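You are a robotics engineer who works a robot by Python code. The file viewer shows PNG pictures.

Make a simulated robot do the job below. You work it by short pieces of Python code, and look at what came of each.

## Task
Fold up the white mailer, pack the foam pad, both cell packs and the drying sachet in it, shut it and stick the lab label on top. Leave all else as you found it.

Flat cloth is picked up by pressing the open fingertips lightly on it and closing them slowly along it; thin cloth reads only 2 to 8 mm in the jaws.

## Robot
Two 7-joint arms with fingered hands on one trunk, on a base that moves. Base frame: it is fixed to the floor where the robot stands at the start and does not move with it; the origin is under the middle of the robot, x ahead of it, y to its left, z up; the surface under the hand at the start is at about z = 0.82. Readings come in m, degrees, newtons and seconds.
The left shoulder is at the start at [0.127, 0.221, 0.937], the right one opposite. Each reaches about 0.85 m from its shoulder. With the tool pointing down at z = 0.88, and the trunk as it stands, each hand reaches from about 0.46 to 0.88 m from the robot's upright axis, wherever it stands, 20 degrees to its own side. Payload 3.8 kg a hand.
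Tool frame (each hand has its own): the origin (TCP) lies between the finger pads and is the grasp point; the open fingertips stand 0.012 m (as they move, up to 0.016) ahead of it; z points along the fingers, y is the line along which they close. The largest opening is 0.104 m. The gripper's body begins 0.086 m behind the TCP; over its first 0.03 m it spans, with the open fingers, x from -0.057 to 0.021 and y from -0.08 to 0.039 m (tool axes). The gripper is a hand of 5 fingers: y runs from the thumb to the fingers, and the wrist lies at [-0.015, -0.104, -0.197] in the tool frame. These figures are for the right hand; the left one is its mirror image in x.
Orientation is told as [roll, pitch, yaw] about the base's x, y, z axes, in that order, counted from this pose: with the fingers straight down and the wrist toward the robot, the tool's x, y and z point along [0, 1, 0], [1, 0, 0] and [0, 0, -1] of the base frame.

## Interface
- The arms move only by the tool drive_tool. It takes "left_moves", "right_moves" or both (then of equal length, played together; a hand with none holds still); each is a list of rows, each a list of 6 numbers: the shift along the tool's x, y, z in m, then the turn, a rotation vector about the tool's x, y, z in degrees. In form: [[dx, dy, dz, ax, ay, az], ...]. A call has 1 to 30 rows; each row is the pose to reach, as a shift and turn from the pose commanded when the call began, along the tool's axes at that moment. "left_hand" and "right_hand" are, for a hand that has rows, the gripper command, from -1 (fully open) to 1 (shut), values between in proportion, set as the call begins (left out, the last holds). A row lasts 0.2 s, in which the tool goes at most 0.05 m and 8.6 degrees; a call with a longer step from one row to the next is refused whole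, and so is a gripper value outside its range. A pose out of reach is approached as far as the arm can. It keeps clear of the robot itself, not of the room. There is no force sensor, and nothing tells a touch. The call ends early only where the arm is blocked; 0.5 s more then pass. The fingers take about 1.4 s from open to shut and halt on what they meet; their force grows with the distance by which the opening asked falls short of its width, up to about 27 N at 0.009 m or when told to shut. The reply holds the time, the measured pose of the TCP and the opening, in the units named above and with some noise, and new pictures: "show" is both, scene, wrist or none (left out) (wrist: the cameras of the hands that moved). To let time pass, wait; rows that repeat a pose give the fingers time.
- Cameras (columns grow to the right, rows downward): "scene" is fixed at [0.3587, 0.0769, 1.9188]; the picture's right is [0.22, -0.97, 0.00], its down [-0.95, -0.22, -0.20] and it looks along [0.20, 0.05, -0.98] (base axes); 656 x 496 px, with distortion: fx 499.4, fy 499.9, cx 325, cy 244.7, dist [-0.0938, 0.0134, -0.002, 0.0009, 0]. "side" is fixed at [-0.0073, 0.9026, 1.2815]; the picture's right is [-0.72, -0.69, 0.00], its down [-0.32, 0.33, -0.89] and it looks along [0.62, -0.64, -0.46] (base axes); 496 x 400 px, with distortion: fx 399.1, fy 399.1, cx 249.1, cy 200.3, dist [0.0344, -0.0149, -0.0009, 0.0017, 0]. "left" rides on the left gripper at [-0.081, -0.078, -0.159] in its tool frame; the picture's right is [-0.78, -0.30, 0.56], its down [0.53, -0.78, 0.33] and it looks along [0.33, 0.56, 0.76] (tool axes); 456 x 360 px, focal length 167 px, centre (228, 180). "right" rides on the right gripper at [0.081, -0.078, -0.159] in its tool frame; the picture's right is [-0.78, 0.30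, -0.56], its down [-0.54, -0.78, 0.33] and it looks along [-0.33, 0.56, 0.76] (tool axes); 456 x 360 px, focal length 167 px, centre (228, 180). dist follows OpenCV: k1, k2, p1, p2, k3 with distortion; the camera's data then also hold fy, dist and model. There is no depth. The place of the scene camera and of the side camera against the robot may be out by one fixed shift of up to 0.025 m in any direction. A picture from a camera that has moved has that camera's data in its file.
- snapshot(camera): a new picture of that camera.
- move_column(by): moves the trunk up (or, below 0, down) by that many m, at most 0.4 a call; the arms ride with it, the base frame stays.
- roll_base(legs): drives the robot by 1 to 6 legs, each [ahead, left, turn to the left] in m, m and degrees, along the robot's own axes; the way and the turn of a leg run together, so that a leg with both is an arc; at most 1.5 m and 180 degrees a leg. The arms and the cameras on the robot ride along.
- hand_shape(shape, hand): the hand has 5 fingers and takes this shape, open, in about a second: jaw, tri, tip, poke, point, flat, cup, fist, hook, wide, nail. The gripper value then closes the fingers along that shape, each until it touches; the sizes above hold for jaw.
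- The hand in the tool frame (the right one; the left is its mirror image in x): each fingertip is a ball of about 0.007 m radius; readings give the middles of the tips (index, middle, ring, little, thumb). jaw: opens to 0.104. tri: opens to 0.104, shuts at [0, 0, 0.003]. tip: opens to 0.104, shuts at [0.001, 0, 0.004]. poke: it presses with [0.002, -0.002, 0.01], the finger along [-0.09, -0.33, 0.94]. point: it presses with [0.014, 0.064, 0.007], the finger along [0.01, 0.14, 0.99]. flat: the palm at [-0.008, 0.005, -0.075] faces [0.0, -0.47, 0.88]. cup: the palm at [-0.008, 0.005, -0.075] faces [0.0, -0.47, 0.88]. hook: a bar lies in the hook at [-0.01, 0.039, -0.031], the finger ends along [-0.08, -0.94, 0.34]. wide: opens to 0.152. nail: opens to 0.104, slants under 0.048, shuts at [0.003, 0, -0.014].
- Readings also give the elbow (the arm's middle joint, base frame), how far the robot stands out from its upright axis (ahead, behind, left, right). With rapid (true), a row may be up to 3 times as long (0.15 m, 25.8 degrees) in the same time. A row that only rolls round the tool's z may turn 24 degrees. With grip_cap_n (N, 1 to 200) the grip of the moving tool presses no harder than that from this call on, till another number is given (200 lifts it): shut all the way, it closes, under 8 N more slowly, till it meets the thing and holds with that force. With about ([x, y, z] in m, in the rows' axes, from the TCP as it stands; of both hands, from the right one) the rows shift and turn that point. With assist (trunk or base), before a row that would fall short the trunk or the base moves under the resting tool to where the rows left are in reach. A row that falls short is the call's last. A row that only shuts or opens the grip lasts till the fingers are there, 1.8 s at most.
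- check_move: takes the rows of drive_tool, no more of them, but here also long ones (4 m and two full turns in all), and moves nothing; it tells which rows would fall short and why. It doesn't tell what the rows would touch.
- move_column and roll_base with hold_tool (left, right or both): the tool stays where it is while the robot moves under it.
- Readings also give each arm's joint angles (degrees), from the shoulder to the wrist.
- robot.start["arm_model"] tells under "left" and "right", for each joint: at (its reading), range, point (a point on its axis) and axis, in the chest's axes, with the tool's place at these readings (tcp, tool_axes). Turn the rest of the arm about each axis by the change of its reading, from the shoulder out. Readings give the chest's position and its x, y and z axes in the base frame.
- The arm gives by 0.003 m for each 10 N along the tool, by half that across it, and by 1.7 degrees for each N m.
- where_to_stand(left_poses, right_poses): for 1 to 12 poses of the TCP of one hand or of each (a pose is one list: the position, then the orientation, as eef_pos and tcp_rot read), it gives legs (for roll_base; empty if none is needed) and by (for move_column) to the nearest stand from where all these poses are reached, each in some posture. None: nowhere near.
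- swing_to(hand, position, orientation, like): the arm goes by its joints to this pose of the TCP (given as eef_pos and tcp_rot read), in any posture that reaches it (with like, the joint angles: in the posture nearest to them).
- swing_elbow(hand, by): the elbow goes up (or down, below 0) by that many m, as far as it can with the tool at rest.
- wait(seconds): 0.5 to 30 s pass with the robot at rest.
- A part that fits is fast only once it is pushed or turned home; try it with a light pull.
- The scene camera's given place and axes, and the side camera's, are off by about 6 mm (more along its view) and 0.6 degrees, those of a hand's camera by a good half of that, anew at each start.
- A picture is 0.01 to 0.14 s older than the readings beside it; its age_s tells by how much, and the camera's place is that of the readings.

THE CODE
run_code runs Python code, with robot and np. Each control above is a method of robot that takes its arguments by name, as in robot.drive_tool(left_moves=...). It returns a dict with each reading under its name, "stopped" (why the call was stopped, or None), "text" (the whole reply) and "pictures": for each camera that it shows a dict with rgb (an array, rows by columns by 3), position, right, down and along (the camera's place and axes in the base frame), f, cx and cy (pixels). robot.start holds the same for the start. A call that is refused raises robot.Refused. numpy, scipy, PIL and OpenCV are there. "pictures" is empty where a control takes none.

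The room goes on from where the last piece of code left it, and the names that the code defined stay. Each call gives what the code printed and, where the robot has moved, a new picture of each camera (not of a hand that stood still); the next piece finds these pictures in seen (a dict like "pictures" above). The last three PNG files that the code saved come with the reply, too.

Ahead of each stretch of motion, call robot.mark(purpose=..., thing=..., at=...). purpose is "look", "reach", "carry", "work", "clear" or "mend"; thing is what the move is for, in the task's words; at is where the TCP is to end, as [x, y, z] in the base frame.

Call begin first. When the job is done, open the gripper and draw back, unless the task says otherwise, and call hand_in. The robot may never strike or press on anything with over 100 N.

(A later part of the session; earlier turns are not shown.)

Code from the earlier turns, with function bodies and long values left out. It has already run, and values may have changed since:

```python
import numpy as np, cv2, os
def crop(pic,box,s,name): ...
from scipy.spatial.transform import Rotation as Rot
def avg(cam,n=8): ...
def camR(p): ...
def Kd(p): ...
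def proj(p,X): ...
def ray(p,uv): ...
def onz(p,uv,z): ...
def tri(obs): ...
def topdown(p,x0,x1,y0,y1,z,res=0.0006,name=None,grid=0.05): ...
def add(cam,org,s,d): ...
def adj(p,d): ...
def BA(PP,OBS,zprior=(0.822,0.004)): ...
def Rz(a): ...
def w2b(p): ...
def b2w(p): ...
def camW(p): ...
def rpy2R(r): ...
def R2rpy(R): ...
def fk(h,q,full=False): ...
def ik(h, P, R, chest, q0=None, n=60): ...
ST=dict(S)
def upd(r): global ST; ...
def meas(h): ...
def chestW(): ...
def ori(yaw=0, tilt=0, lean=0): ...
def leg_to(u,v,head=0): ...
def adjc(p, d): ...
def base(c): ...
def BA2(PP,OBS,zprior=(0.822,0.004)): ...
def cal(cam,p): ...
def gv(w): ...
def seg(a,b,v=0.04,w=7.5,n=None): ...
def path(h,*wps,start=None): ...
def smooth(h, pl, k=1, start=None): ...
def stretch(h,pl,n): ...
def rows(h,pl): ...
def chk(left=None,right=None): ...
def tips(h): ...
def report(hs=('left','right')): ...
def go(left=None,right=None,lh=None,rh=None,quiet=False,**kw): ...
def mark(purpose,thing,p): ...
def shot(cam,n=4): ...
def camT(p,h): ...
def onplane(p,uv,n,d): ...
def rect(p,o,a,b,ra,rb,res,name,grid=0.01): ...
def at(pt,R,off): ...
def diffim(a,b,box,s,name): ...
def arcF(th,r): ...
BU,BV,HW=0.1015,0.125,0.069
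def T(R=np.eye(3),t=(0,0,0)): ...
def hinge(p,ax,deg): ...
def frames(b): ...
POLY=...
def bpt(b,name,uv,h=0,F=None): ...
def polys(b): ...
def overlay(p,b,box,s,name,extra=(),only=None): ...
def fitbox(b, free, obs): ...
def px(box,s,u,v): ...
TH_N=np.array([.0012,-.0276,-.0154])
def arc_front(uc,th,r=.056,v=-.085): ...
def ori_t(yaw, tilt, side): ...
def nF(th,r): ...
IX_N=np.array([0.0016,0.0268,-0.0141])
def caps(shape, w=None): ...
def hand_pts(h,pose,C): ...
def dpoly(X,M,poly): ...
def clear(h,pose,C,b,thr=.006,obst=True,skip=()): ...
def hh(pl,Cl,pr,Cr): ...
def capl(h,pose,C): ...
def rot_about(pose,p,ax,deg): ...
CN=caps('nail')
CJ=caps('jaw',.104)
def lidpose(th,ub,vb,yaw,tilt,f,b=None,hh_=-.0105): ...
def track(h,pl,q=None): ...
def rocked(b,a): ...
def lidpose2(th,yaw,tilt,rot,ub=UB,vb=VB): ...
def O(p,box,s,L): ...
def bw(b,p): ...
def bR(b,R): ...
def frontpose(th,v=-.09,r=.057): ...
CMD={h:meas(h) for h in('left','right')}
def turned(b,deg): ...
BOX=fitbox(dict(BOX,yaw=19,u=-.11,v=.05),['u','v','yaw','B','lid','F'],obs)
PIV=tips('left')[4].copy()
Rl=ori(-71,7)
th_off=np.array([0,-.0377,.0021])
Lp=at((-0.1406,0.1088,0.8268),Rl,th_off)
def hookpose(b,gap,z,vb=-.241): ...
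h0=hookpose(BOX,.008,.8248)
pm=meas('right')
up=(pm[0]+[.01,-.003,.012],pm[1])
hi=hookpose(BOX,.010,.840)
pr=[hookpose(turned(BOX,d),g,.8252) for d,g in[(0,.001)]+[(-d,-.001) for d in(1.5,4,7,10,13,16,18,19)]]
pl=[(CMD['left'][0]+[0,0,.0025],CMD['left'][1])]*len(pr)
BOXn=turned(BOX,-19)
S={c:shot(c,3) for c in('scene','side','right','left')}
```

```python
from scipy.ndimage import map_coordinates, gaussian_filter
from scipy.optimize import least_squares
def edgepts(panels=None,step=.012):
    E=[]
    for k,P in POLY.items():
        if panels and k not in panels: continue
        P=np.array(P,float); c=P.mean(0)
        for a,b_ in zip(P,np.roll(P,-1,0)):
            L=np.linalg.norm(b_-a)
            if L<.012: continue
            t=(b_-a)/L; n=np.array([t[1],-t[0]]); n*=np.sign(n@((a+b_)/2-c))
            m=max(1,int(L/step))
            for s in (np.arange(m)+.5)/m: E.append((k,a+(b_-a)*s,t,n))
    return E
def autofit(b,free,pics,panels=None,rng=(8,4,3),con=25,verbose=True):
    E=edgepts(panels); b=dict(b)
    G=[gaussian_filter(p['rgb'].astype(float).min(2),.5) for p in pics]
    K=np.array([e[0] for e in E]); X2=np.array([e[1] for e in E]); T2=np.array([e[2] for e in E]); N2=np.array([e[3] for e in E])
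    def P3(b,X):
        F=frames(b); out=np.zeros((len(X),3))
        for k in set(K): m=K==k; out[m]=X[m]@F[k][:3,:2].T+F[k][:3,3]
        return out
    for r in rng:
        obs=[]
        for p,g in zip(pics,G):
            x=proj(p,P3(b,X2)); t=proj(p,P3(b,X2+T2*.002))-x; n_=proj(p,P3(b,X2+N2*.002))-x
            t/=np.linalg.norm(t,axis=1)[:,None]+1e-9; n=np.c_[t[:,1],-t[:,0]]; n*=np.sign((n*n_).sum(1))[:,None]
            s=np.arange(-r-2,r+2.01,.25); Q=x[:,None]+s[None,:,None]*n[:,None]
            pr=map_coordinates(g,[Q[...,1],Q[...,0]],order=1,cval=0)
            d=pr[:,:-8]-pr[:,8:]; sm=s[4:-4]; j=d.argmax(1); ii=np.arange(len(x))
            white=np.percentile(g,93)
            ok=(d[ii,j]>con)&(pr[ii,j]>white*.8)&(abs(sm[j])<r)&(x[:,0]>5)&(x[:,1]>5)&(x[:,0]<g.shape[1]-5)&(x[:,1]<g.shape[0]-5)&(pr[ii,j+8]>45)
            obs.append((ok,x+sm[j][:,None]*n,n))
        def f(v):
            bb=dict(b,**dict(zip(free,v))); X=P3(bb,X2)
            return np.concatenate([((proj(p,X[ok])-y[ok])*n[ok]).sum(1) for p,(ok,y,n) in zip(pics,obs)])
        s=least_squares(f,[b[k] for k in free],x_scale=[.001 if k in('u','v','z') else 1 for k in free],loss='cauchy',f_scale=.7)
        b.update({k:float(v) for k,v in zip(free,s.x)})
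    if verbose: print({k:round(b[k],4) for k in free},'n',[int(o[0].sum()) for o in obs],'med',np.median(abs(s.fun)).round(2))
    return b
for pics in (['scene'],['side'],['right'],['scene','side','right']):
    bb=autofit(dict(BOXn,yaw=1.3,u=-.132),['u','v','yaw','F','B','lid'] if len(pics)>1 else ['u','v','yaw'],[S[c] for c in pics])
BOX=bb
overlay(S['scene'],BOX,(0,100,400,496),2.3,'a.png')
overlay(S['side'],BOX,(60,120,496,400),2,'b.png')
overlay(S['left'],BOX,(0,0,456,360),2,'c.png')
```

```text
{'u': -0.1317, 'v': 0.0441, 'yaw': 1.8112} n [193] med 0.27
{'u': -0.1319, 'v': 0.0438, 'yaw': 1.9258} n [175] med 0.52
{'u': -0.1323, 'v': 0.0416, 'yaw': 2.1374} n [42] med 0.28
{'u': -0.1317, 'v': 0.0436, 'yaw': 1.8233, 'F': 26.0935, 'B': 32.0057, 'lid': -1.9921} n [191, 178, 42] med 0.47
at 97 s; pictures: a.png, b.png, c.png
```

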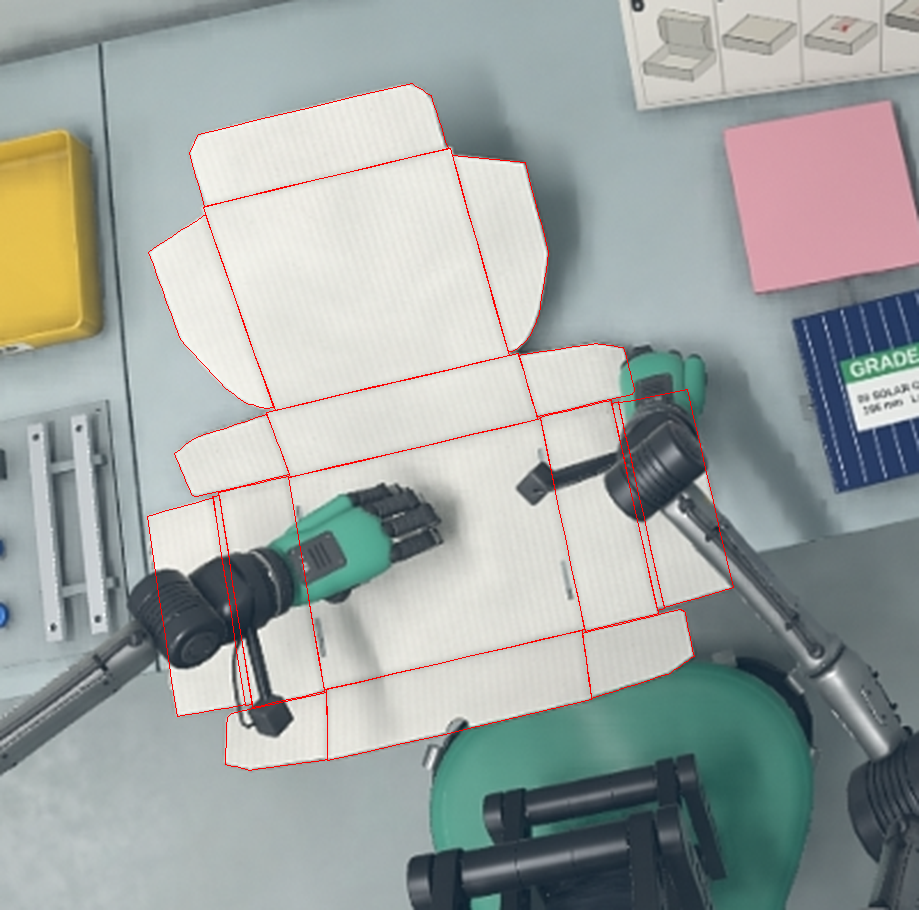

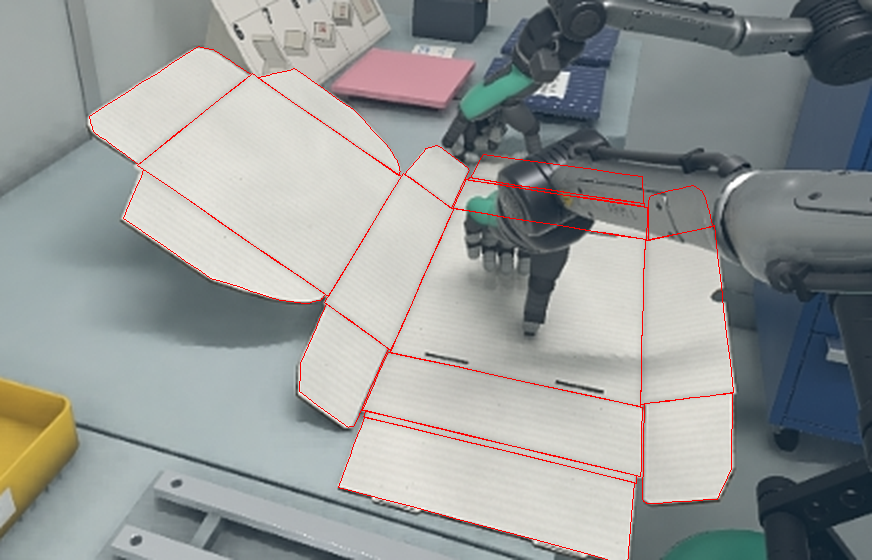

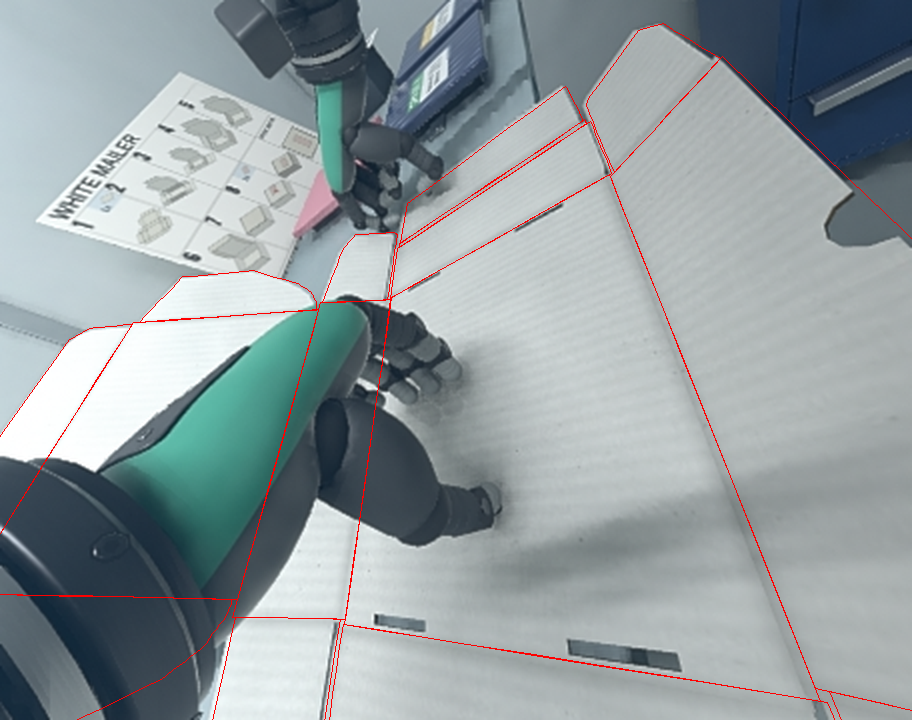

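```python
def frontpose(th,v=-.078,r=.057):
    b=dict(BOX,F=th); p=bpt(b,'F',(-BU-r,v),-.0102); f=np.clip((th-20)/150,0,1)
    return at(p,bR(BOX,ori(30-22*f,20-22*f)),TH_N),b
Rl=bR(BOX,ori(-80,0)); 
Lh=(bw(BOX,(.018,.04,0))*[1,1,0]+[0,0,.8345],Rl)   # contact height
print('left tips',[(Lh[0]+Rl@np.array(t)).round(4) for t in[(0,-.0587,.002),(.011,.059,.004)]])
for th in(14,26,50,75,100,125,150,170):
    p,b=frontpose(th); bb=dict(b,F=max(th,26))
    print(th,p[0].round(3),clear('right',p,CN,bb,.010),hh(Lh,CJ,p,CN),clear('left',Lh,CJ,bb,.015,skip=('base',),obst=False))
pm=CMD['right']; f0=frontpose(10)[0]
pre=(f0[0]+[-.035,-.012,.006],f0[1])
pr=smooth('right',path('right',(pm[0]+[.002,0,.02],pm[1]),(np.array([-.17,-.17,.895]),ori(15,5)),(pre[0]+[.01,-.03,.055],pre[1]),pre,f0),1)
for p in pr: print(p[0].round(3),clear('right',p,CN,BOX,.012))
fold=[frontpose(t)[0] for t in np.arange(20,171,10)]
chk(right=pr+fold)
pl=path('left',(CMD['left'][0]+[0,0,.014],CMD['left'][1]),(Lh[0]+[0,0,.012],Rl,.04,3),(Lh[0]+[0,0,.004],Rl))
chk(left=pl); print(len(pr),len(pl))
```

```text
left tips [array([-0.127 ,  0.1416,  0.8325]), array([-0.0921,  0.0287,  0.8305])]
14 [-0.261 -0.024  0.82 ] {'index/F': 6, 'curled/F': 7} (107, 'index', 'index') {}
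26 [-0.259 -0.024  0.832] {'thumb/F': 0} (104, 'index', 'index') {}
50 [-0.247 -0.026  0.851] {'thumb/F': 0} (90, 'index', 'index') {}
75 [-0.227 -0.027  0.865] {'thumb/F': 0} (72, 'index', 'index') {}
100 [-0.203 -0.029  0.868] {'thumb/F': 0} (53, 'index', 'index') {}
125 [-0.178 -0.03   0.861] {'thumb/F': 0} (37, 'index', 'index') {}
150 [-0.159 -0.031  0.844] {'thumb/F': 0} (25, 'middle', 'index') {}
170 [-0.149 -0.032  0.825] {'index/base': 10, 'thumb/F': 0} (24, 'middle', 'index') {}
[-0.06  -0.196  0.835] {}
[-0.081 -0.191  0.851] {}
[-0.111 -0.184  0.866] {}
[-0.14  -0.177  0.88 ] {}
[-0.17  -0.165  0.89 ] {}
[-0.199 -0.144  0.891] {}
[-0.228 -0.118  0.886] {}
[-0.257 -0.092  0.882] {}
[-0.28  -0.069  0.872] {}
[-0.291 -0.051  0.85 ] {}
[-0.286 -0.037  0.828] {'index/F': 2, 'curled/F': 2}
[-0.261 -0.024  0.816] {'index/F': 3, 'thenar/F': 8, 'curled/F': 3}
right right hand would fall short: row 7, 8, 9, 10 (row 7: joint 4 at its end (1 is at the shoulder); short by 0.026 m and 4.0 degrees; another posture of the arm reaches the last pose; with assist the robot looks for a place from which the rows are in reach)
right fingertips at the last pose, as now bent (base frame): [[0.338, 0.307, 0.839], [0.32, 0.282, 0.873], [0.326, 0.267, 0.881], [0.333, 0.257, 0.888], [0.293, 0.277, 0.842]]
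left every row is in reach
left fingertips at the last pose, as now bent (base frame): [[0.317, 0.377, 0.835], [0.33, 0.387, 0.835], [0.344, 0.396, 0.838], [0.357, 0.405, 0.851], [0.277, 0.442, 0.835]]
12 6
at 97 s; pictures: scene, side
```

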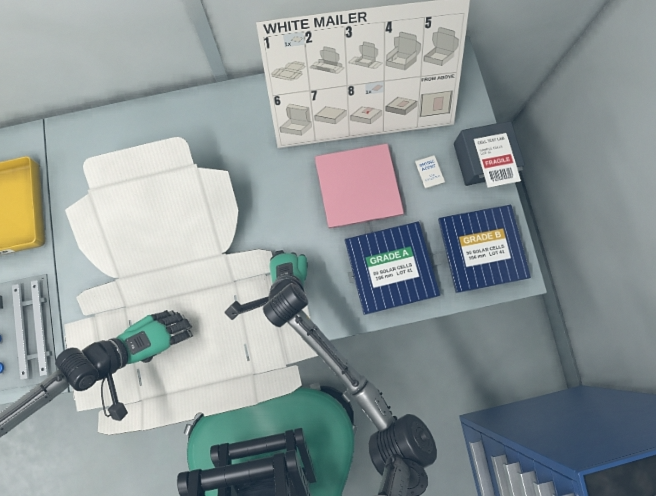

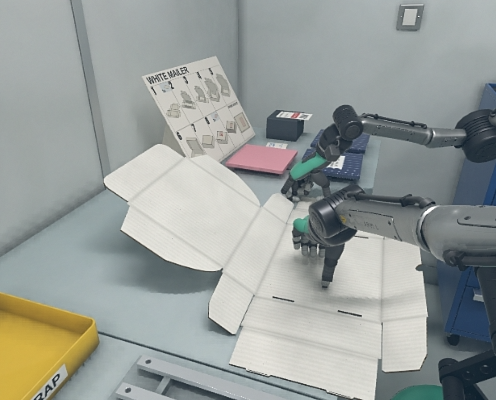

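```python
BOX.update(B=31,lid=-.5,eBL=0,eBR=0,dL=0,dR=0)
CT=caps('tip',.104)
IX_O=np.array([.001,.059,.004])
def dirpose(p,d,roll,off=IX_O,dt=(-.13,.38,.92),ref=(0,-1,0),refW=(-1,0,0)):
    # tool direction dt goes along d; tool 'ref' goes as near refW as may be, then rolled about d
    def fr(a,b):
        a=np.array(a,float); a/=np.linalg.norm(a); b=np.array(b,float); b=b-a*(a@b); b/=np.linalg.norm(b); return np.c_[a,b,np.cross(a,b)]
    d=np.array(d,float); d/=np.linalg.norm(d)
    R=Rot.from_rotvec(d*np.radians(roll)).as_matrix()@fr(d,refW)@fr(dt,ref).T
    return at(p,R,off)
def crank(th,az,el,roll,ub=.25,vb=-.143,hh_=-.0095):
    b=dict(BOX,B=th); p=bpt(b,'lid',(ub,vb),hh_)
    d=Rz(np.radians(az+BOX['yaw']))@np.array([np.cos(np.radians(el)),0,-np.sin(np.radians(el))])
    return dirpose(p,d,roll),b
q=ST['right_joint angles']
for th,az,el,roll in[(22,88,22,0),(31,88,22,0),(60,88,25,0),(90,88,28,0),(120,85,32,0),(150,80,40,0),(170,75,48,0)]:
    p,b=crank(th,az,el,roll); b['B']=max(th,31)
    q,e,m,elb=ik('right',p[0],p[1],chestW(),q)
    print(th,p[0].round(3),'wr',(p[0]+p[1]@[-.015,-.104,-.197]).round(3),round(e,4),round(m),q.round(0),clear('right',p,CT,b,.012))
C7=caps('jaw',.07)
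for yaw,lean,ub,vb in[(0,-12,-.008,.238),(-15,-8,-.008,.24),(-30,-4,-.012,.238),(-45,0,-.02,.235)]:
    Rl=bR(BOX,ori(yaw,0,lean)); Lp=(bw(BOX,(ub,vb,.013)),Rl); w={}
    for th in range(30,173,7):
        for k,v in clear('left',Lp,C7,dict(BOX,B=th),.02,obst=False,skip=('iL','sL','oL','base','F','eFL')).items(): w[k]=min(w.get(k,99),v)
    T_=[(np.linalg.inv(frames(BOX)['base'])@np.r_[Lp[0]+Rl@np.array(t),1])[:3].round(3).tolist() for t in[(0,-.042,.002),(-.006,.042,.004),(.011,.042,.004),(.028,.042,0)]]
    print(yaw,lean,w,T_)
```

```text
22 [ 0.062 -0.116  0.876] wr [ 0.039 -0.334  0.918] 0.0216 18 [ 53.   8.   7.  20.  78. -80. -19.] {}
31 [ 0.053 -0.116  0.897] wr [ 0.03  -0.334  0.94 ] 0.0019 9 [ 59.   8.  13.  11.  71. -81. -22.] {'index/dR': -6, 'curled/dR': 8}
60 [ 0.004 -0.117  0.954] wr [-0.02  -0.333  1.008] 0.0 41 [ 34.  23. -14.  66.  97. -74.   8.] {'index/dR': 0, 'curled/dR': 5}
90 [-0.069 -0.119  0.981] wr [-0.093 -0.332  1.045] 0.0 47 [ 20.  34. -13.  93.  99. -68.  19.] {'index/dR': 0, 'curled/dR': 2}
120 [-0.145 -0.119  0.966] wr [-0.179 -0.325  1.045] 0.0 31 [  1.  42.  -7. 113.  96. -60.  23.] {'index/dR': 1, 'curled/dR': 0}
150 [-0.205 -0.116  0.916] wr [-0.252 -0.307  1.022] 0.0 20 [-16.  51.  -7. 124.  88. -45.  24.] {'index/dR': 0, 'curled/dR': 2}
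170 [-0.227 -0.113  0.869] wr [-0.283 -0.285  1.001] 0.0 17 [ -2.  72. -36. 127.  72. -21.  44.] {'thumb/dR': 10, 'index/dR': 0}
0 -12 {'index/eBL': 11, 'cam/dL': 11} [[-0.05, 0.238, 0.011], [0.034, 0.231, 0.01], [0.034, 0.248, 0.007], [0.034, 0.265, 0.007]]
-15 -8 {'middle/eBL': 11, 'index/eBL': 8} [[-0.049, 0.251, 0.011], [0.031, 0.223, 0.01], [0.035, 0.239, 0.008], [0.04, 0.256, 0.009]]
-30 -4 {'middle/eBL': 5, 'ring/eBL': 12, 'index/eBL': 11} [[-0.048, 0.259, 0.011], [0.021, 0.212, 0.009], [0.03, 0.226, 0.008], [0.038, 0.241, 0.011]]
-45 0 {'ring/eBL': 10, 'little/eBL': 12, 'middle/eBL': 11} [[-0.05, 0.265, 0.011], [0.005, 0.201, 0.009], [0.017, 0.213, 0.009], [0.029, 0.225, 0.013]]
at 97 s; pictures: none, as the robot has not moved
```

```python
def crankp(th,gap=0):
    az=np.interp(th,[30,60,100,170],[72,80,85,75]); el=np.interp(th,[30,90,130,170],[20,26,34,48]); ro=np.interp(th,[30,170],[0,0])
    h_=-.0095
    for _ in range(4):
        p,b=crank(th,az,el,ro,ub=.255,vb=-.149,hh_=h_)
        X,r,N=hand_pts('right',p,CT); F=frames(b); m=N=='index'
        # signed gap: look from 12 mm farther out
        n=F['lid'][:3,2]; d=(dpoly(X[m]-n*.012,F['dR'],POLY['dR'])-r[m]).min()-.012
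        h_+=d
    return crank(th,az,el,ro,ub=.255,vb=-.149,hh_=h_-gap)
q=ST['right_joint angles']
for th,g in[(31,.014),(31,0),(45,0),(60,0),(90,0),(120,0),(150,0),(170,0)]:
    p,b=crankp(th,g); q,e,m,elb=ik('right',p[0],p[1],chestW(),q)
    print(th,p[0].round(3),'wr',(p[0]+p[1]@[-.015,-.104,-.197]).round(3),round(e,4),round(m),q.round(0),clear('right',p,CT,b,.012))
Rl=bR(BOX,ori(-8,1,-9)); Ls=(bw(BOX,(-.008,.237,0))*[1,1,0]+[0,0,.8345],Rl)
print([(Ls[0]+Rl@np.array(t)).round(4) for t in[(0,-.042,.002),(-.006,.042,.004),(.011,.042,.004),(.028,.042,0)]])
c0=crankp(31,.014)[0]; pm=CMD['right']
pr=smooth('right',path('right',(pm[0]+[.003,-.003,.035],pm[1]),(c0[0]+[-.025,-.065,.012],c0[1]),(c0[0]+[-.004,-.03,.004],c0[1]),c0),1)
for i,p in enumerate(pr): print(i,p[0].round(3),clear('right',p,CT,BOX,.012))
pl=smooth('left',path('left',(CMD['left'][0]+[0,.003,.02],CMD['left'][1]),(Ls[0]+[0,0,.02],Rl),(Ls[0]+[0,0,.004],Rl)),1)
for i,p in enumerate(pl): print(i,p[0].round(3),clear('left',p,C7,BOX,.006,obst=False))
chk(pl,pr+[crankp(t)[0] for t in np.arange(31,171,10)])
```

```text
31 [ 0.065 -0.108  0.875] wr [-0.014 -0.315  0.908] 0.0 31 [ 38.   8.   1.  41.  90. -65. -15.] {}
31 [ 0.058 -0.109  0.887] wr [-0.021 -0.315  0.92 ] 0.0 33 [ 35.  10.  -2.  49.  92. -64. -11.] {'index/dR': 1, 'curled/dR': 12}
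45 [ 0.037 -0.113  0.923] wr [-0.029 -0.323  0.962] 0.0 39 [ 31.  16.  -8.  62.  94. -65.  -0.] {'index/dR': 0, 'curled/dR': 10}
60 [ 0.005 -0.117  0.954] wr [-0.046 -0.33   0.999] 0.0 46 [ 27.  23. -11.  74.  96. -66.   9.] {'index/dR': 0, 'curled/dR': 9}
90 [-0.071 -0.122  0.983] wr [-0.109 -0.335  1.04 ] 0.0 48 [ 16.  33. -10.  96.  98. -65.  19.] {'index/dR': 0, 'curled/dR': 8}
120 [-0.149 -0.123  0.969] wr [-0.192 -0.328  1.048] 0.0 29 [ -2.  41.  -5. 115.  95. -58.  23.] {'index/dR': 0, 'curled/dR': 5}
150 [-0.21  -0.121  0.918] wr [-0.262 -0.309  1.027] 0.0 18 [-19.  51.  -4. 126.  85. -45.  25.] {'index/dR': 0, 'curled/dR': 6}
170 [-0.231 -0.12   0.87 ] wr [-0.288 -0.291  1.001] 0.0 17 [ -5.  73. -34. 127.  75. -20.  41.] {'index/dR': 0}
[array([-0.189 ,  0.2843,  0.8318]), array([-0.1061,  0.2693,  0.8322]), array([-0.1043,  0.286 ,  0.8296]), array([-0.1025,  0.3033,  0.8308])]
0 [-0.049 -0.199  0.843] {'index/table': 2}
1 [-0.042 -0.198  0.855] {}
2 [-0.034 -0.196  0.858] {}
3 [-0.026 -0.193  0.861] {}
4 [-0.018 -0.191  0.864] {}
5 [-0.01  -0.188  0.867] {}
6 [-0.001 -0.186  0.871] {}
7 [ 0.007 -0.183  0.874] {}
8 [ 0.015 -0.181  0.877] {}
9 [ 0.023 -0.178  0.88 ] {}
10 [ 0.031 -0.176  0.883] {}
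11 [ 0.04  -0.17   0.885] {}
12 [ 0.05  -0.156  0.883] {}
13 [ 0.059 -0.135  0.879] {}
14 [ 0.065 -0.108  0.875] {}
0 [-0.129  0.082  0.851] {}
1 [-0.131  0.099  0.856] {}
2 [-0.133  0.122  0.856] {}
3 [-0.135  0.145  0.855] {}
4 [-0.137  0.167  0.855] {}
5 [-0.139  0.19   0.855] {}
6 [-0.141  0.212  0.855] {}
7 [-0.143  0.235  0.855] {}
8 [-0.145  0.258  0.855] {}
9 [-0.147  0.275  0.851] {}
10 [-0.147  0.28   0.838] {'thumb/iL': 5, 'middle/iL': 5}
left every row is in reach
left fingertips at the last pose, as now bent (base frame): [[0.225, 0.581, 0.836], [0.22, 0.597, 0.833], [0.215, 0.612, 0.834], [0.21, 0.629, 0.844], [0.152, 0.563, 0.834]]
right every row is in reach
right fingertips at the last pose, as now bent (base frame): [[0.315, 0.187, 0.898], [0.31, 0.144, 0.914], [0.316, 0.129, 0.907], [0.321, 0.117, 0.902], [0.271, 0.156, 0.908]]
at 97 s; pictures: scene, side
```

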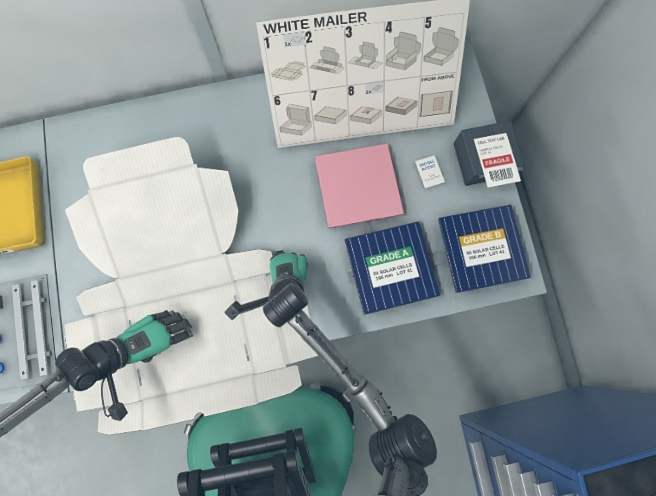

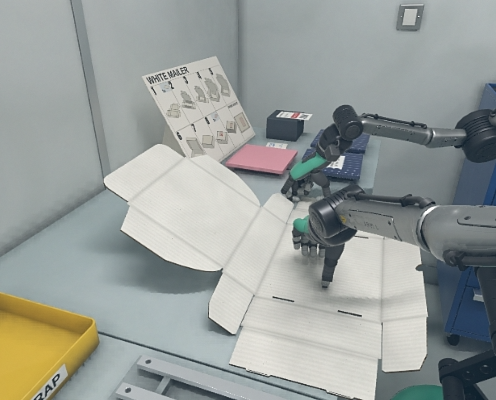

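```python
mark('reach','white mailer',c0[0])
go([(CMD['left'][0]+[0,.002,.018],CMD['left'][1])],[(CMD['right'][0]+[.003,-.002,.03],CMD['right'][1])],quiet=True)
pr=smooth('right',path('right',(c0[0]+[-.025,-.065,.012],c0[1]),(c0[0]+[-.004,-.03,.004],c0[1]),c0),1)
pl=smooth('left',path('left',(Ls[0]+[0,0,.02],Rl),(Ls[0]+[0,0,.003],Rl)),1)+[(Ls[0]+[0,0,-.003],Rl),(Ls[0]+[0,0,-.008],Rl)]
print(len(pl),len(pr))
go(pl,pr,rh=-1)
S={c:shot(c,3) for c in('scene','side','right','left')}
bb=autofit(BOX,['u','v','yaw','F','B','lid'],[S['scene'],S['side']])
overlay(S['right'],bb,(0,0,456,360),2,'c.png')
```

```text
12 14
t 102.0
left at [-0.1445  0.2797  0.8363] off mm [ 2.8 -0.5  9.8] deg [ 0.1 -0.7 -0.1] w 0.0608 q [58.1, 85.9, -93.1, 121.1, 29.6, -27.3, 66.6] elb [-0.47  0.5   1.2 ]
   tips tool [-0.005, 0.0375, 0.0044] [-0.0003, -0.0382, 0.0037] W [[-0.1077, 0.2701, 0.8338], [-0.1824, 0.2829, 0.8316]]
right at [ 0.0646 -0.1086  0.8736] off mm [-0.1 -0.1 -1.1] deg [ 0.2 -0.2 -0.1] w 0.103 q [38.8, 6.0, 6.8, 40.6, 84.1, -67.1, -15.8] elb [-0.32 -0.27  1.01]
   tips tool [-0.0002, 0.0576, 0.0029] [0.0005, -0.059, 0.0025] W [[0.1214, -0.0991, 0.8704], [0.0058, -0.1131, 0.876]]
{'u': -0.1323, 'v': 0.0441, 'yaw': 1.3857, 'F': 26.3586, 'B': 32.4763, 'lid': -2.5447} n [188, 196] med 0.44
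at 102 s; pictures: scene, right, left, side, c.png
```

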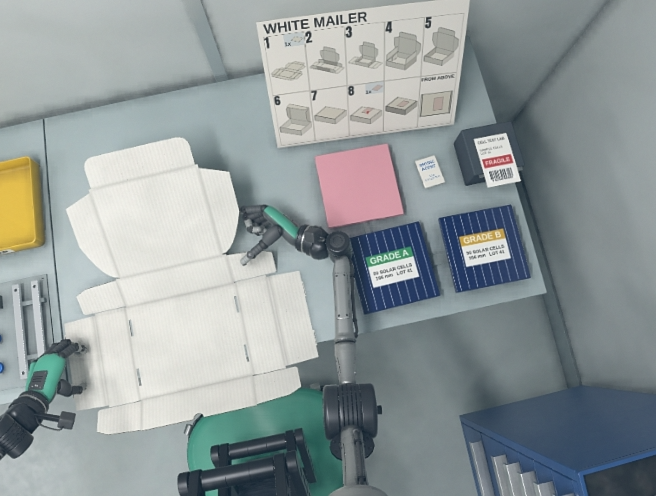

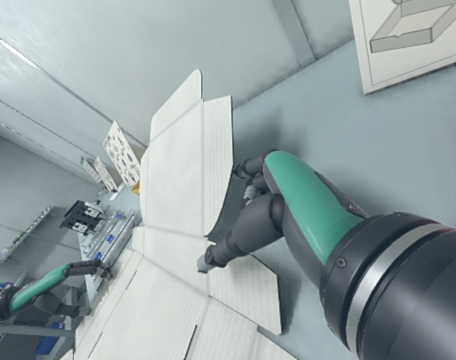

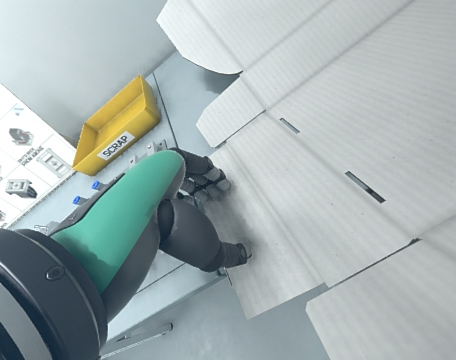

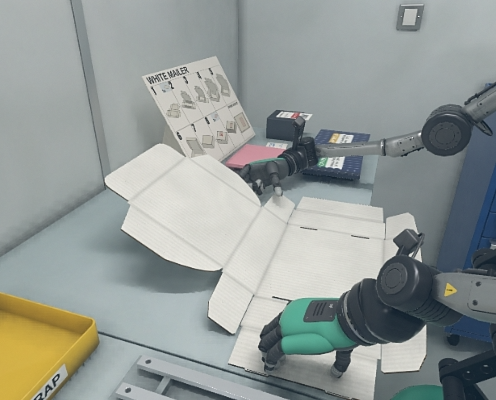

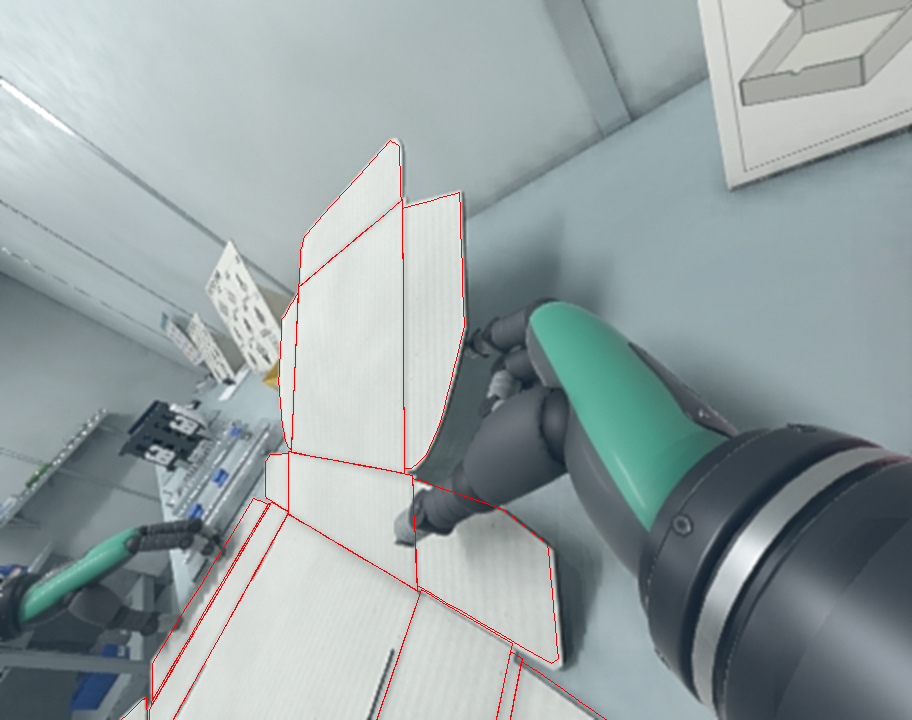

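```python
BOX.update(u=bb['u'],v=bb['v'],yaw=bb['yaw'])
pr=[crankp(t)[0] for t in [33,40,49,59,70,81,92,103,114,125,135]]
mark('work','white mailer',crankp(170)[0][0])
go(right=pr)
S={c:shot(c,3) for c in('scene','side','right','left')}
bb=autofit(dict(BOX,B=125,lid=6),['u','v','yaw','B','lid'],[S['scene'],S['side']],rng=(14,8,4,3))
overlay(S['side'],bb,(100,40,496,400),2,'b.png'); report()
```

```text
t 104.6
right at [-0.1819 -0.123   0.9491] off mm [ 2.8 -1.7  2.2] deg [ 0.1 -0.3 -0.4] w 0.0986 q [-11.5, 26.2, 5.5, 122.3, 79.9, -68.8, 22.4] elb [-0.55 -0.36  0.97]
   tips tool [-0.0001, 0.0578, 0.002] [0.0005, -0.059, 0.0025] W [[-0.1265, -0.1094, 0.9395], [-0.2395, -0.1329, 0.9572]]
{'u': -0.1338, 'v': 0.0435, 'yaw': 1.0569, 'B': 127.2864, 'lid': 7.5088} n [145, 133] med 0.48
left at [-0.1449  0.2796  0.8365] off mm [ 2.3 -0.6 10. ] deg [ 0.1 -0.7 -0.3] w 0.0604 q [58.1, 86.0, -93.1, 121.2, 29.7, -27.1, 66.4] elb [-0.47  0.5   1.2 ]
   tips tool [-0.005, 0.0375, 0.0044] [-0.0003, -0.0382, 0.0037] W [[-0.1082, 0.2699, 0.834], [-0.1829, 0.2829, 0.8318]]
right at [-0.1819 -0.123   0.9491] off mm [ 2.8 -1.7  2.2] deg [ 0.1 -0.3 -0.4] w 0.0986 q [-11.5, 26.2, 5.5, 122.3, 79.9, -68.8, 22.4] elb [-0.55 -0.36  0.97]
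   tips tool [-0.0001, 0.0578, 0.002] [0.0005, -0.059, 0.0025] W [[-0.1265, -0.1094, 0.9395], [-0.2395, -0.1329, 0.9572]]
at 105 s; pictures: scene, right, side, b.png
```

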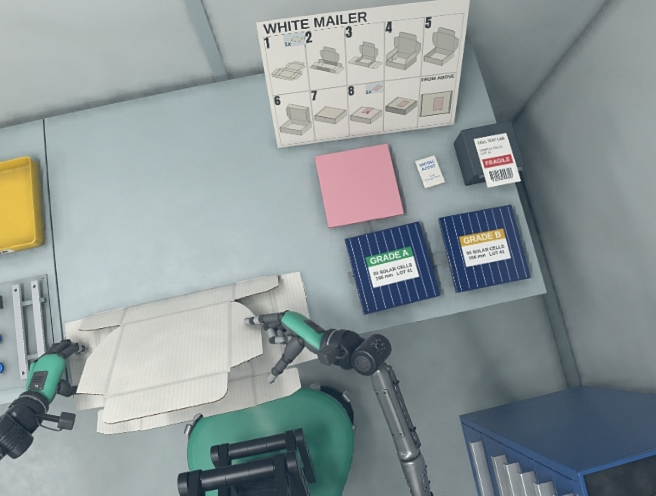

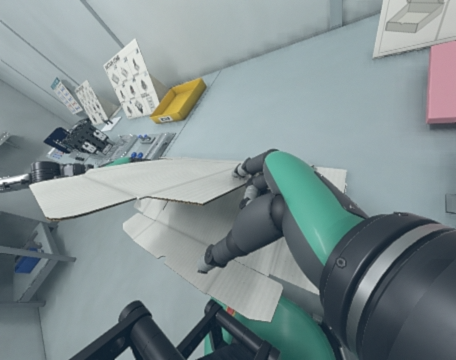

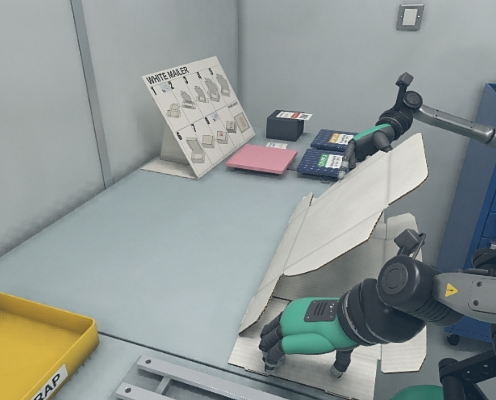

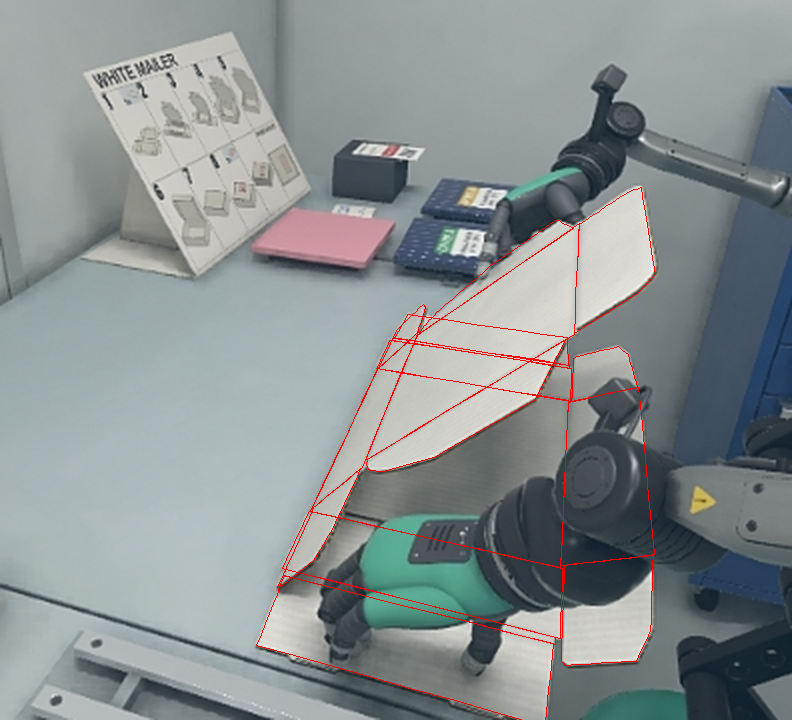

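```python
BOX.update(u=bb['u'],v=bb['v'],yaw=bb['yaw'])
pr=[crankp(t)[0] for t in [145,155,164,171,175]]
print([clear('right',p,CT,dict(BOX,B=min(t-8,165),lid=7),.006) for p,t in zip(pr,[145,155,164,171,175])])
go(right=pr)
S={c:shot(c,3) for c in('scene','side','right','left')}
bb=autofit(dict(BOX,B=165,lid=7),['u','v','yaw','B','lid'],[S['scene'],S['side'],S['left']],rng=(14,8,4,3))
overlay(S['side'],bb,(100,40,496,400),2,'b.png'); overlay(S['left'],bb,(0,0,456,360),2,'c.png')
```

```text
[{'index/dR': -6, 'curled/dR': 3}, {'index/dR': -6, 'curled/dR': 3}, {'index/dR': -6, 'curled/dR': 4}, {'index/dR': -6}, {'index/dR': -6, 'curled/dR': 3}]
t 106.2
right at [-0.2382 -0.1212  0.8594] off mm [-0.  -2.4  3.1] deg [ 0.3 -1.  -0.1] w 0.0988 q [-26.7, 25.5, 2.1, 126.8, 64.6, -58.9, 15.5] elb [-0.62 -0.36  0.99]
   tips tool [0.0004, 0.0577, 0.0025] [0.0005, -0.059, 0.0025] W [[-0.1823, -0.1106, 0.8494], [-0.2964, -0.1276, 0.8671]]
{'u': -0.1367, 'v': 0.0446, 'yaw': 0.1314, 'B': 138.2463, 'lid': 46.1067} n [129, 104, 26] med 0.75
at 106 s; pictures: scene, right, side, b.png, c.png
```

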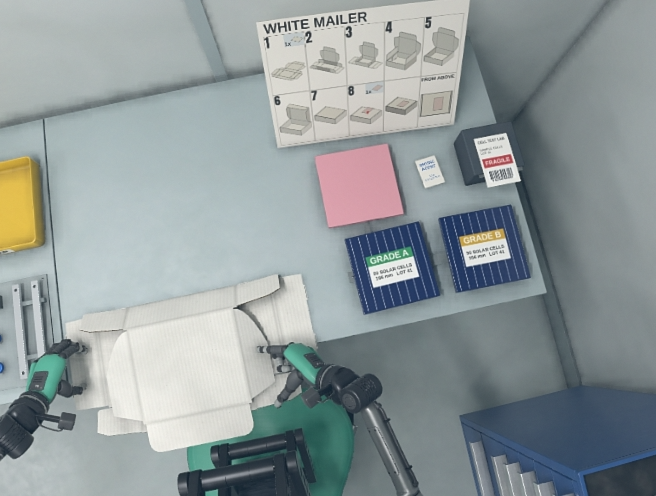

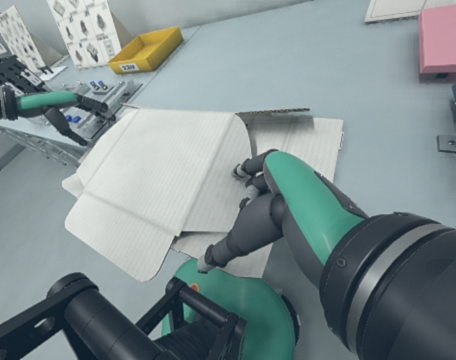

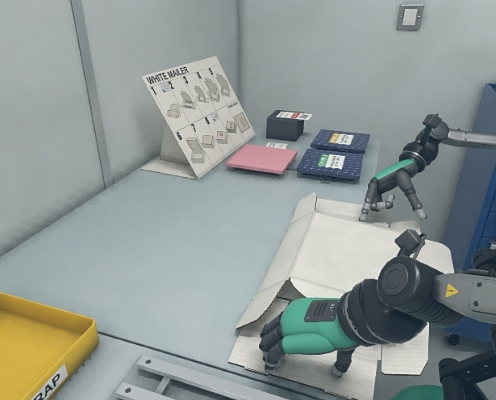

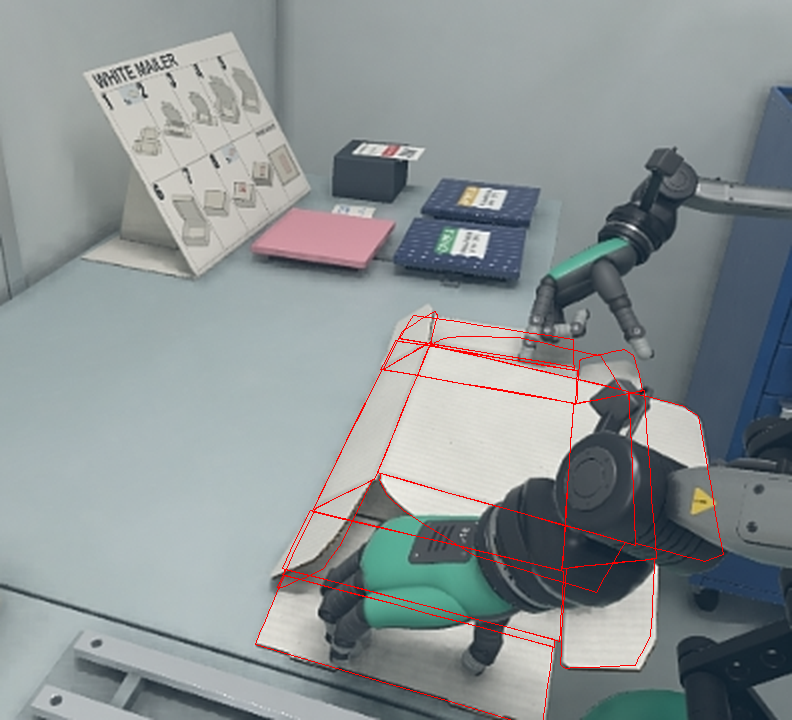

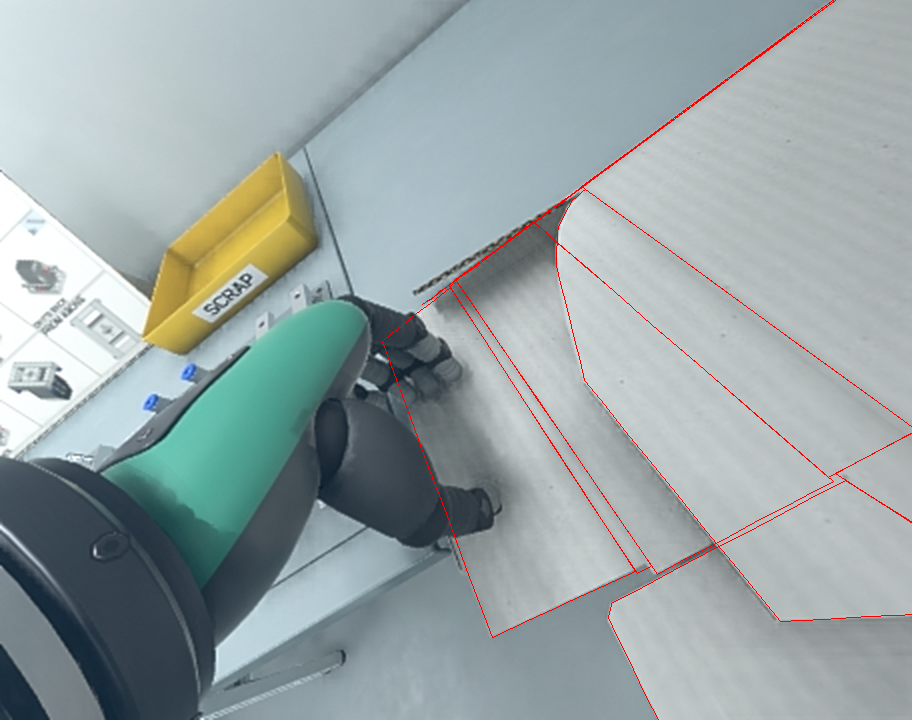

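```python
BOX.update(u=bb['u'],v=bb['v'],yaw=bb['yaw'])
pr=[crankp(t)[0] for t in [166,153,139,125,111,97,85,76]]
mark('work','white mailer',pr[-1][0])
go(right=pr)
S={c:shot(c,3) for c in('scene','side','right','left')}
bb=autofit(dict(BOX,B=70,lid=20),['u','v','yaw','B','lid'],[S['scene'],S['side']],rng=(20,14,8,4,3))
overlay(S['side'],bb,(100,40,496,400),2,'b.png'); overlay(S['right'],bb,(0,0,456,360),2,'c.png')
```

```text
t 108.4
right at [-0.043  -0.1226  0.9749] off mm [ 1.3 -0.6  0.3] deg [ 0.1 -0.1  0.1] w 0.1038 q [17.8, 21.4, -2.4, 89.8, 88.9, -70.9, 16.3] elb [-0.42 -0.33  0.98]
   tips tool [-0.0004, 0.058, 0.0021] [0.0005, -0.059, 0.0025] W [[0.0125, -0.1069, 0.9678], [-0.1005, -0.1342, 0.981]]
{'u': -0.1371, 'v': 0.0436, 'yaw': 0.2669, 'B': 68.6598, 'lid': 19.7134} n [177, 194] med 0.54
at 108 s; pictures: scene, right, side, b.png, c.png
```

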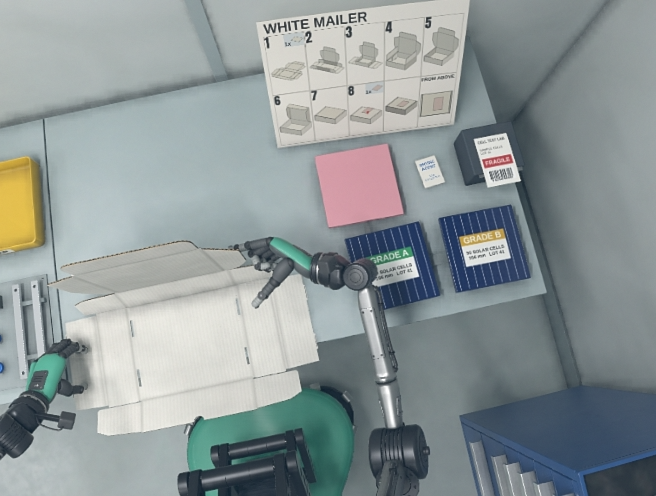

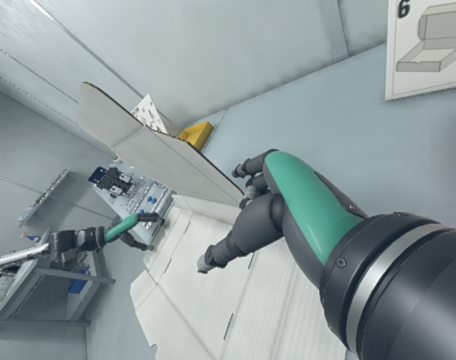

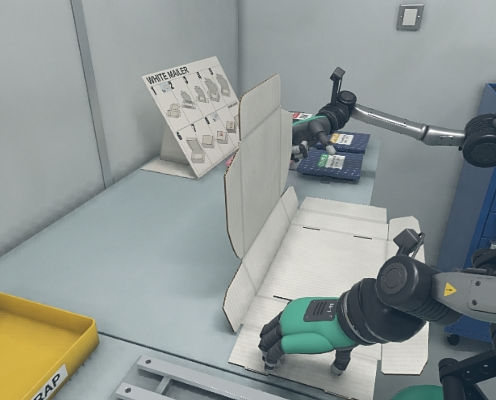

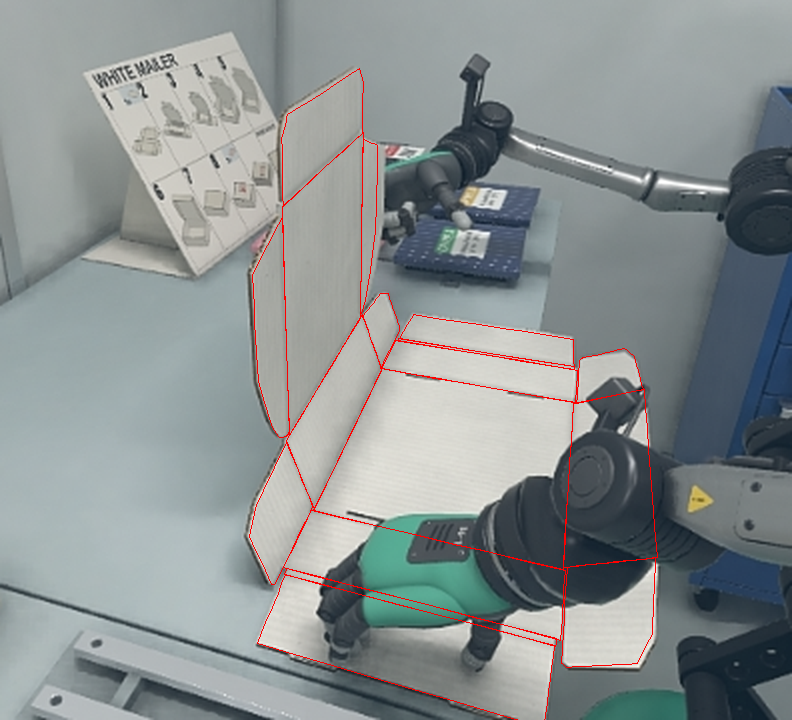

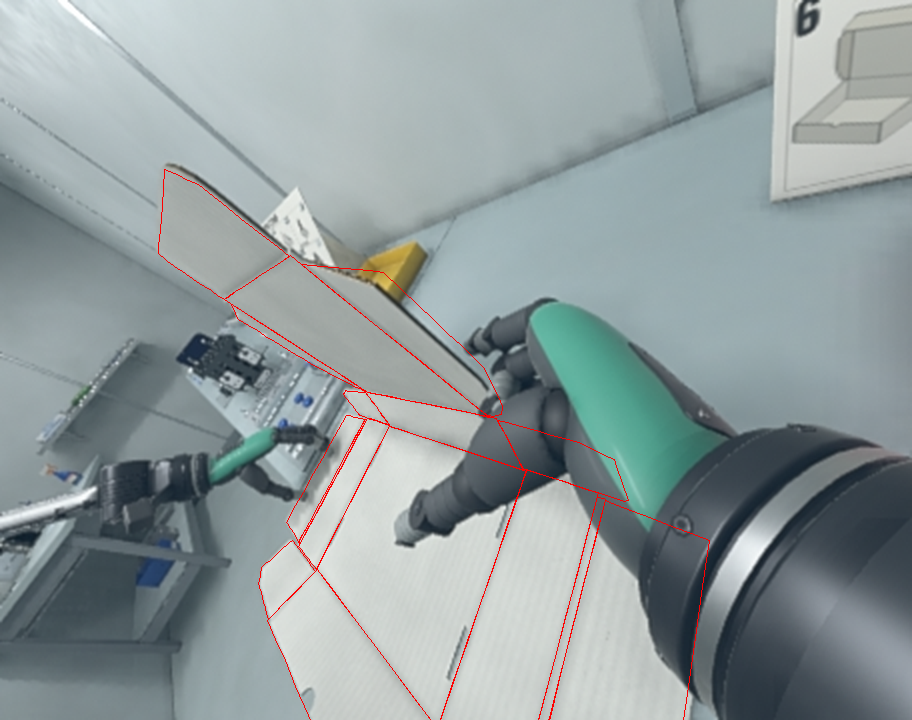

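```python
bb=autofit(dict(bb,dR=10),['u','v','yaw','B','lid','dR','F'],[S['scene'],S['side'],S['right']],rng=(6,4,3)); BOX=bb
def touch(h,b,panel,uv,R,off,C,part,gap=0,side=-1):
    # pose whose 'part' just touches the panel's outer (side=-1) face with the tip over uv
    F=frames(b); n=F[panel][:3,2]*side; h_=.0095
    for _ in range(5):
        p=at(bpt(b,panel,uv,0,F)+n*h_,R,off); X,r,N=hand_pts(h,p,C); m=N==part
        h_-=(dpoly(X[m]+n*.014,F[panel],POLY[panel])-r[m]).min()-.014-(.001 if side<0 else 0)
    return at(bpt(b,panel,uv,0,F)+n*(h_+gap),R,off)
def dirR(az,el,roll=0,**k):
    d=Rz(np.radians(az+BOX['yaw']))@np.array([np.cos(np.radians(el)),0,-np.sin(np.radians(el))]); return dirpose([0,0,0],d,roll,**k)[1]
def earB(e,gap=0):
    b=dict(BOX,B=np.interp(e,[0,20,60,105],[BOX['B'],80,78,72]),eBR=e)
    return touch('right',b,'eBR',(.1015+.037,-.198),dirR(92,np.interp(e,[0,105],[38,48])),IX_O,CT,'index',gap),b
q=ST['right_joint angles']
for e,g in[(0,.012),(0,0),(20,0),(40,0),(60,0),(80,0),(108,0)]:
    p,b=earB(e,g); q,er,m,elb=ik('right',p[0],p[1],chestW(),q)
    print(e,p[0].round(3),round(er,4),round(m),q.round(0),clear('right',p,CT,b,.014))
e0=earB(0,.013)[0]; pm=CMD['right']
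pr=smooth('right',path('right',(pm[0]+[.012,-.04,-.008],pm[1]),(e0[0]+[.006,-.02,.04],e0[1]),e0),1)
for i,p in enumerate(pr): print(i,p[0].round(3),clear('right',p,CT,BOX,.014))
chk(right=pr+[earB(e)[0] for e in range(0,109,12)])
```

```text
{'u': -0.1367, 'v': 0.0438, 'yaw': 0.3511, 'B': 68.9131, 'lid': 19.4768, 'dR': 8.7342, 'F': 22.798} n [183, 196, 92] med 0.5
0 [-0.052 -0.176  0.864] 0.0 43 [ 25.  32. -17.  71.  94. -72.   2.] {'index/eBR': 13, 'curled/eBR': 11, 'curled/table': 12}
0 [-0.064 -0.176  0.868] 0.0 44 [ 22.  34. -17.  75.  95. -71.   4.] {'index/eBR': 1, 'curled/eBR': 10}
20 [-0.096 -0.175  0.877] 0.0 47 [ 15.  39. -16.  87.  95. -68.   9.] {'index/eBR': 1, 'curled/eBR': 14}
40 [-0.119 -0.164  0.883] 0.0 49 [ 11.  43. -16.  95.  95. -64.  13.] {'index/eBR': 1}
60 [-0.138 -0.146  0.888] 0.0 42 [  9.  46. -19. 102.  93. -60.  18.] {'index/eBR': 1}
80 [-0.148 -0.122  0.894] 0.0 37 [ 11.  49. -25. 107.  89. -56.  25.] {'index/eBR': 1}
108 [-0.147 -0.084  0.899] 0.0 34 [ 18.  50. -34. 110.  83. -52.  35.] {'index/eBR': 1}
0 [-0.038 -0.142  0.971] {}
1 [-0.035 -0.16   0.962] {}
2 [-0.037 -0.173  0.946] {}
3 [-0.041 -0.185  0.925] {}
4 [-0.045 -0.191  0.904] {}
5 [-0.049 -0.186  0.884] {'index/eBR': 10}
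6 [-0.052 -0.176  0.864] {'index/eBR': 14, 'curled/eBR': 11, 'curled/table': 11}
right every row is in reach
right fingertips at the last pose, as now bent (base frame): [[0.381, 0.282, 0.881], [0.371, 0.214, 0.922], [0.378, 0.199, 0.915], [0.384, 0.188, 0.91], [0.297, 0.209, 0.917]]
at 108 s; pictures: scene, side
```

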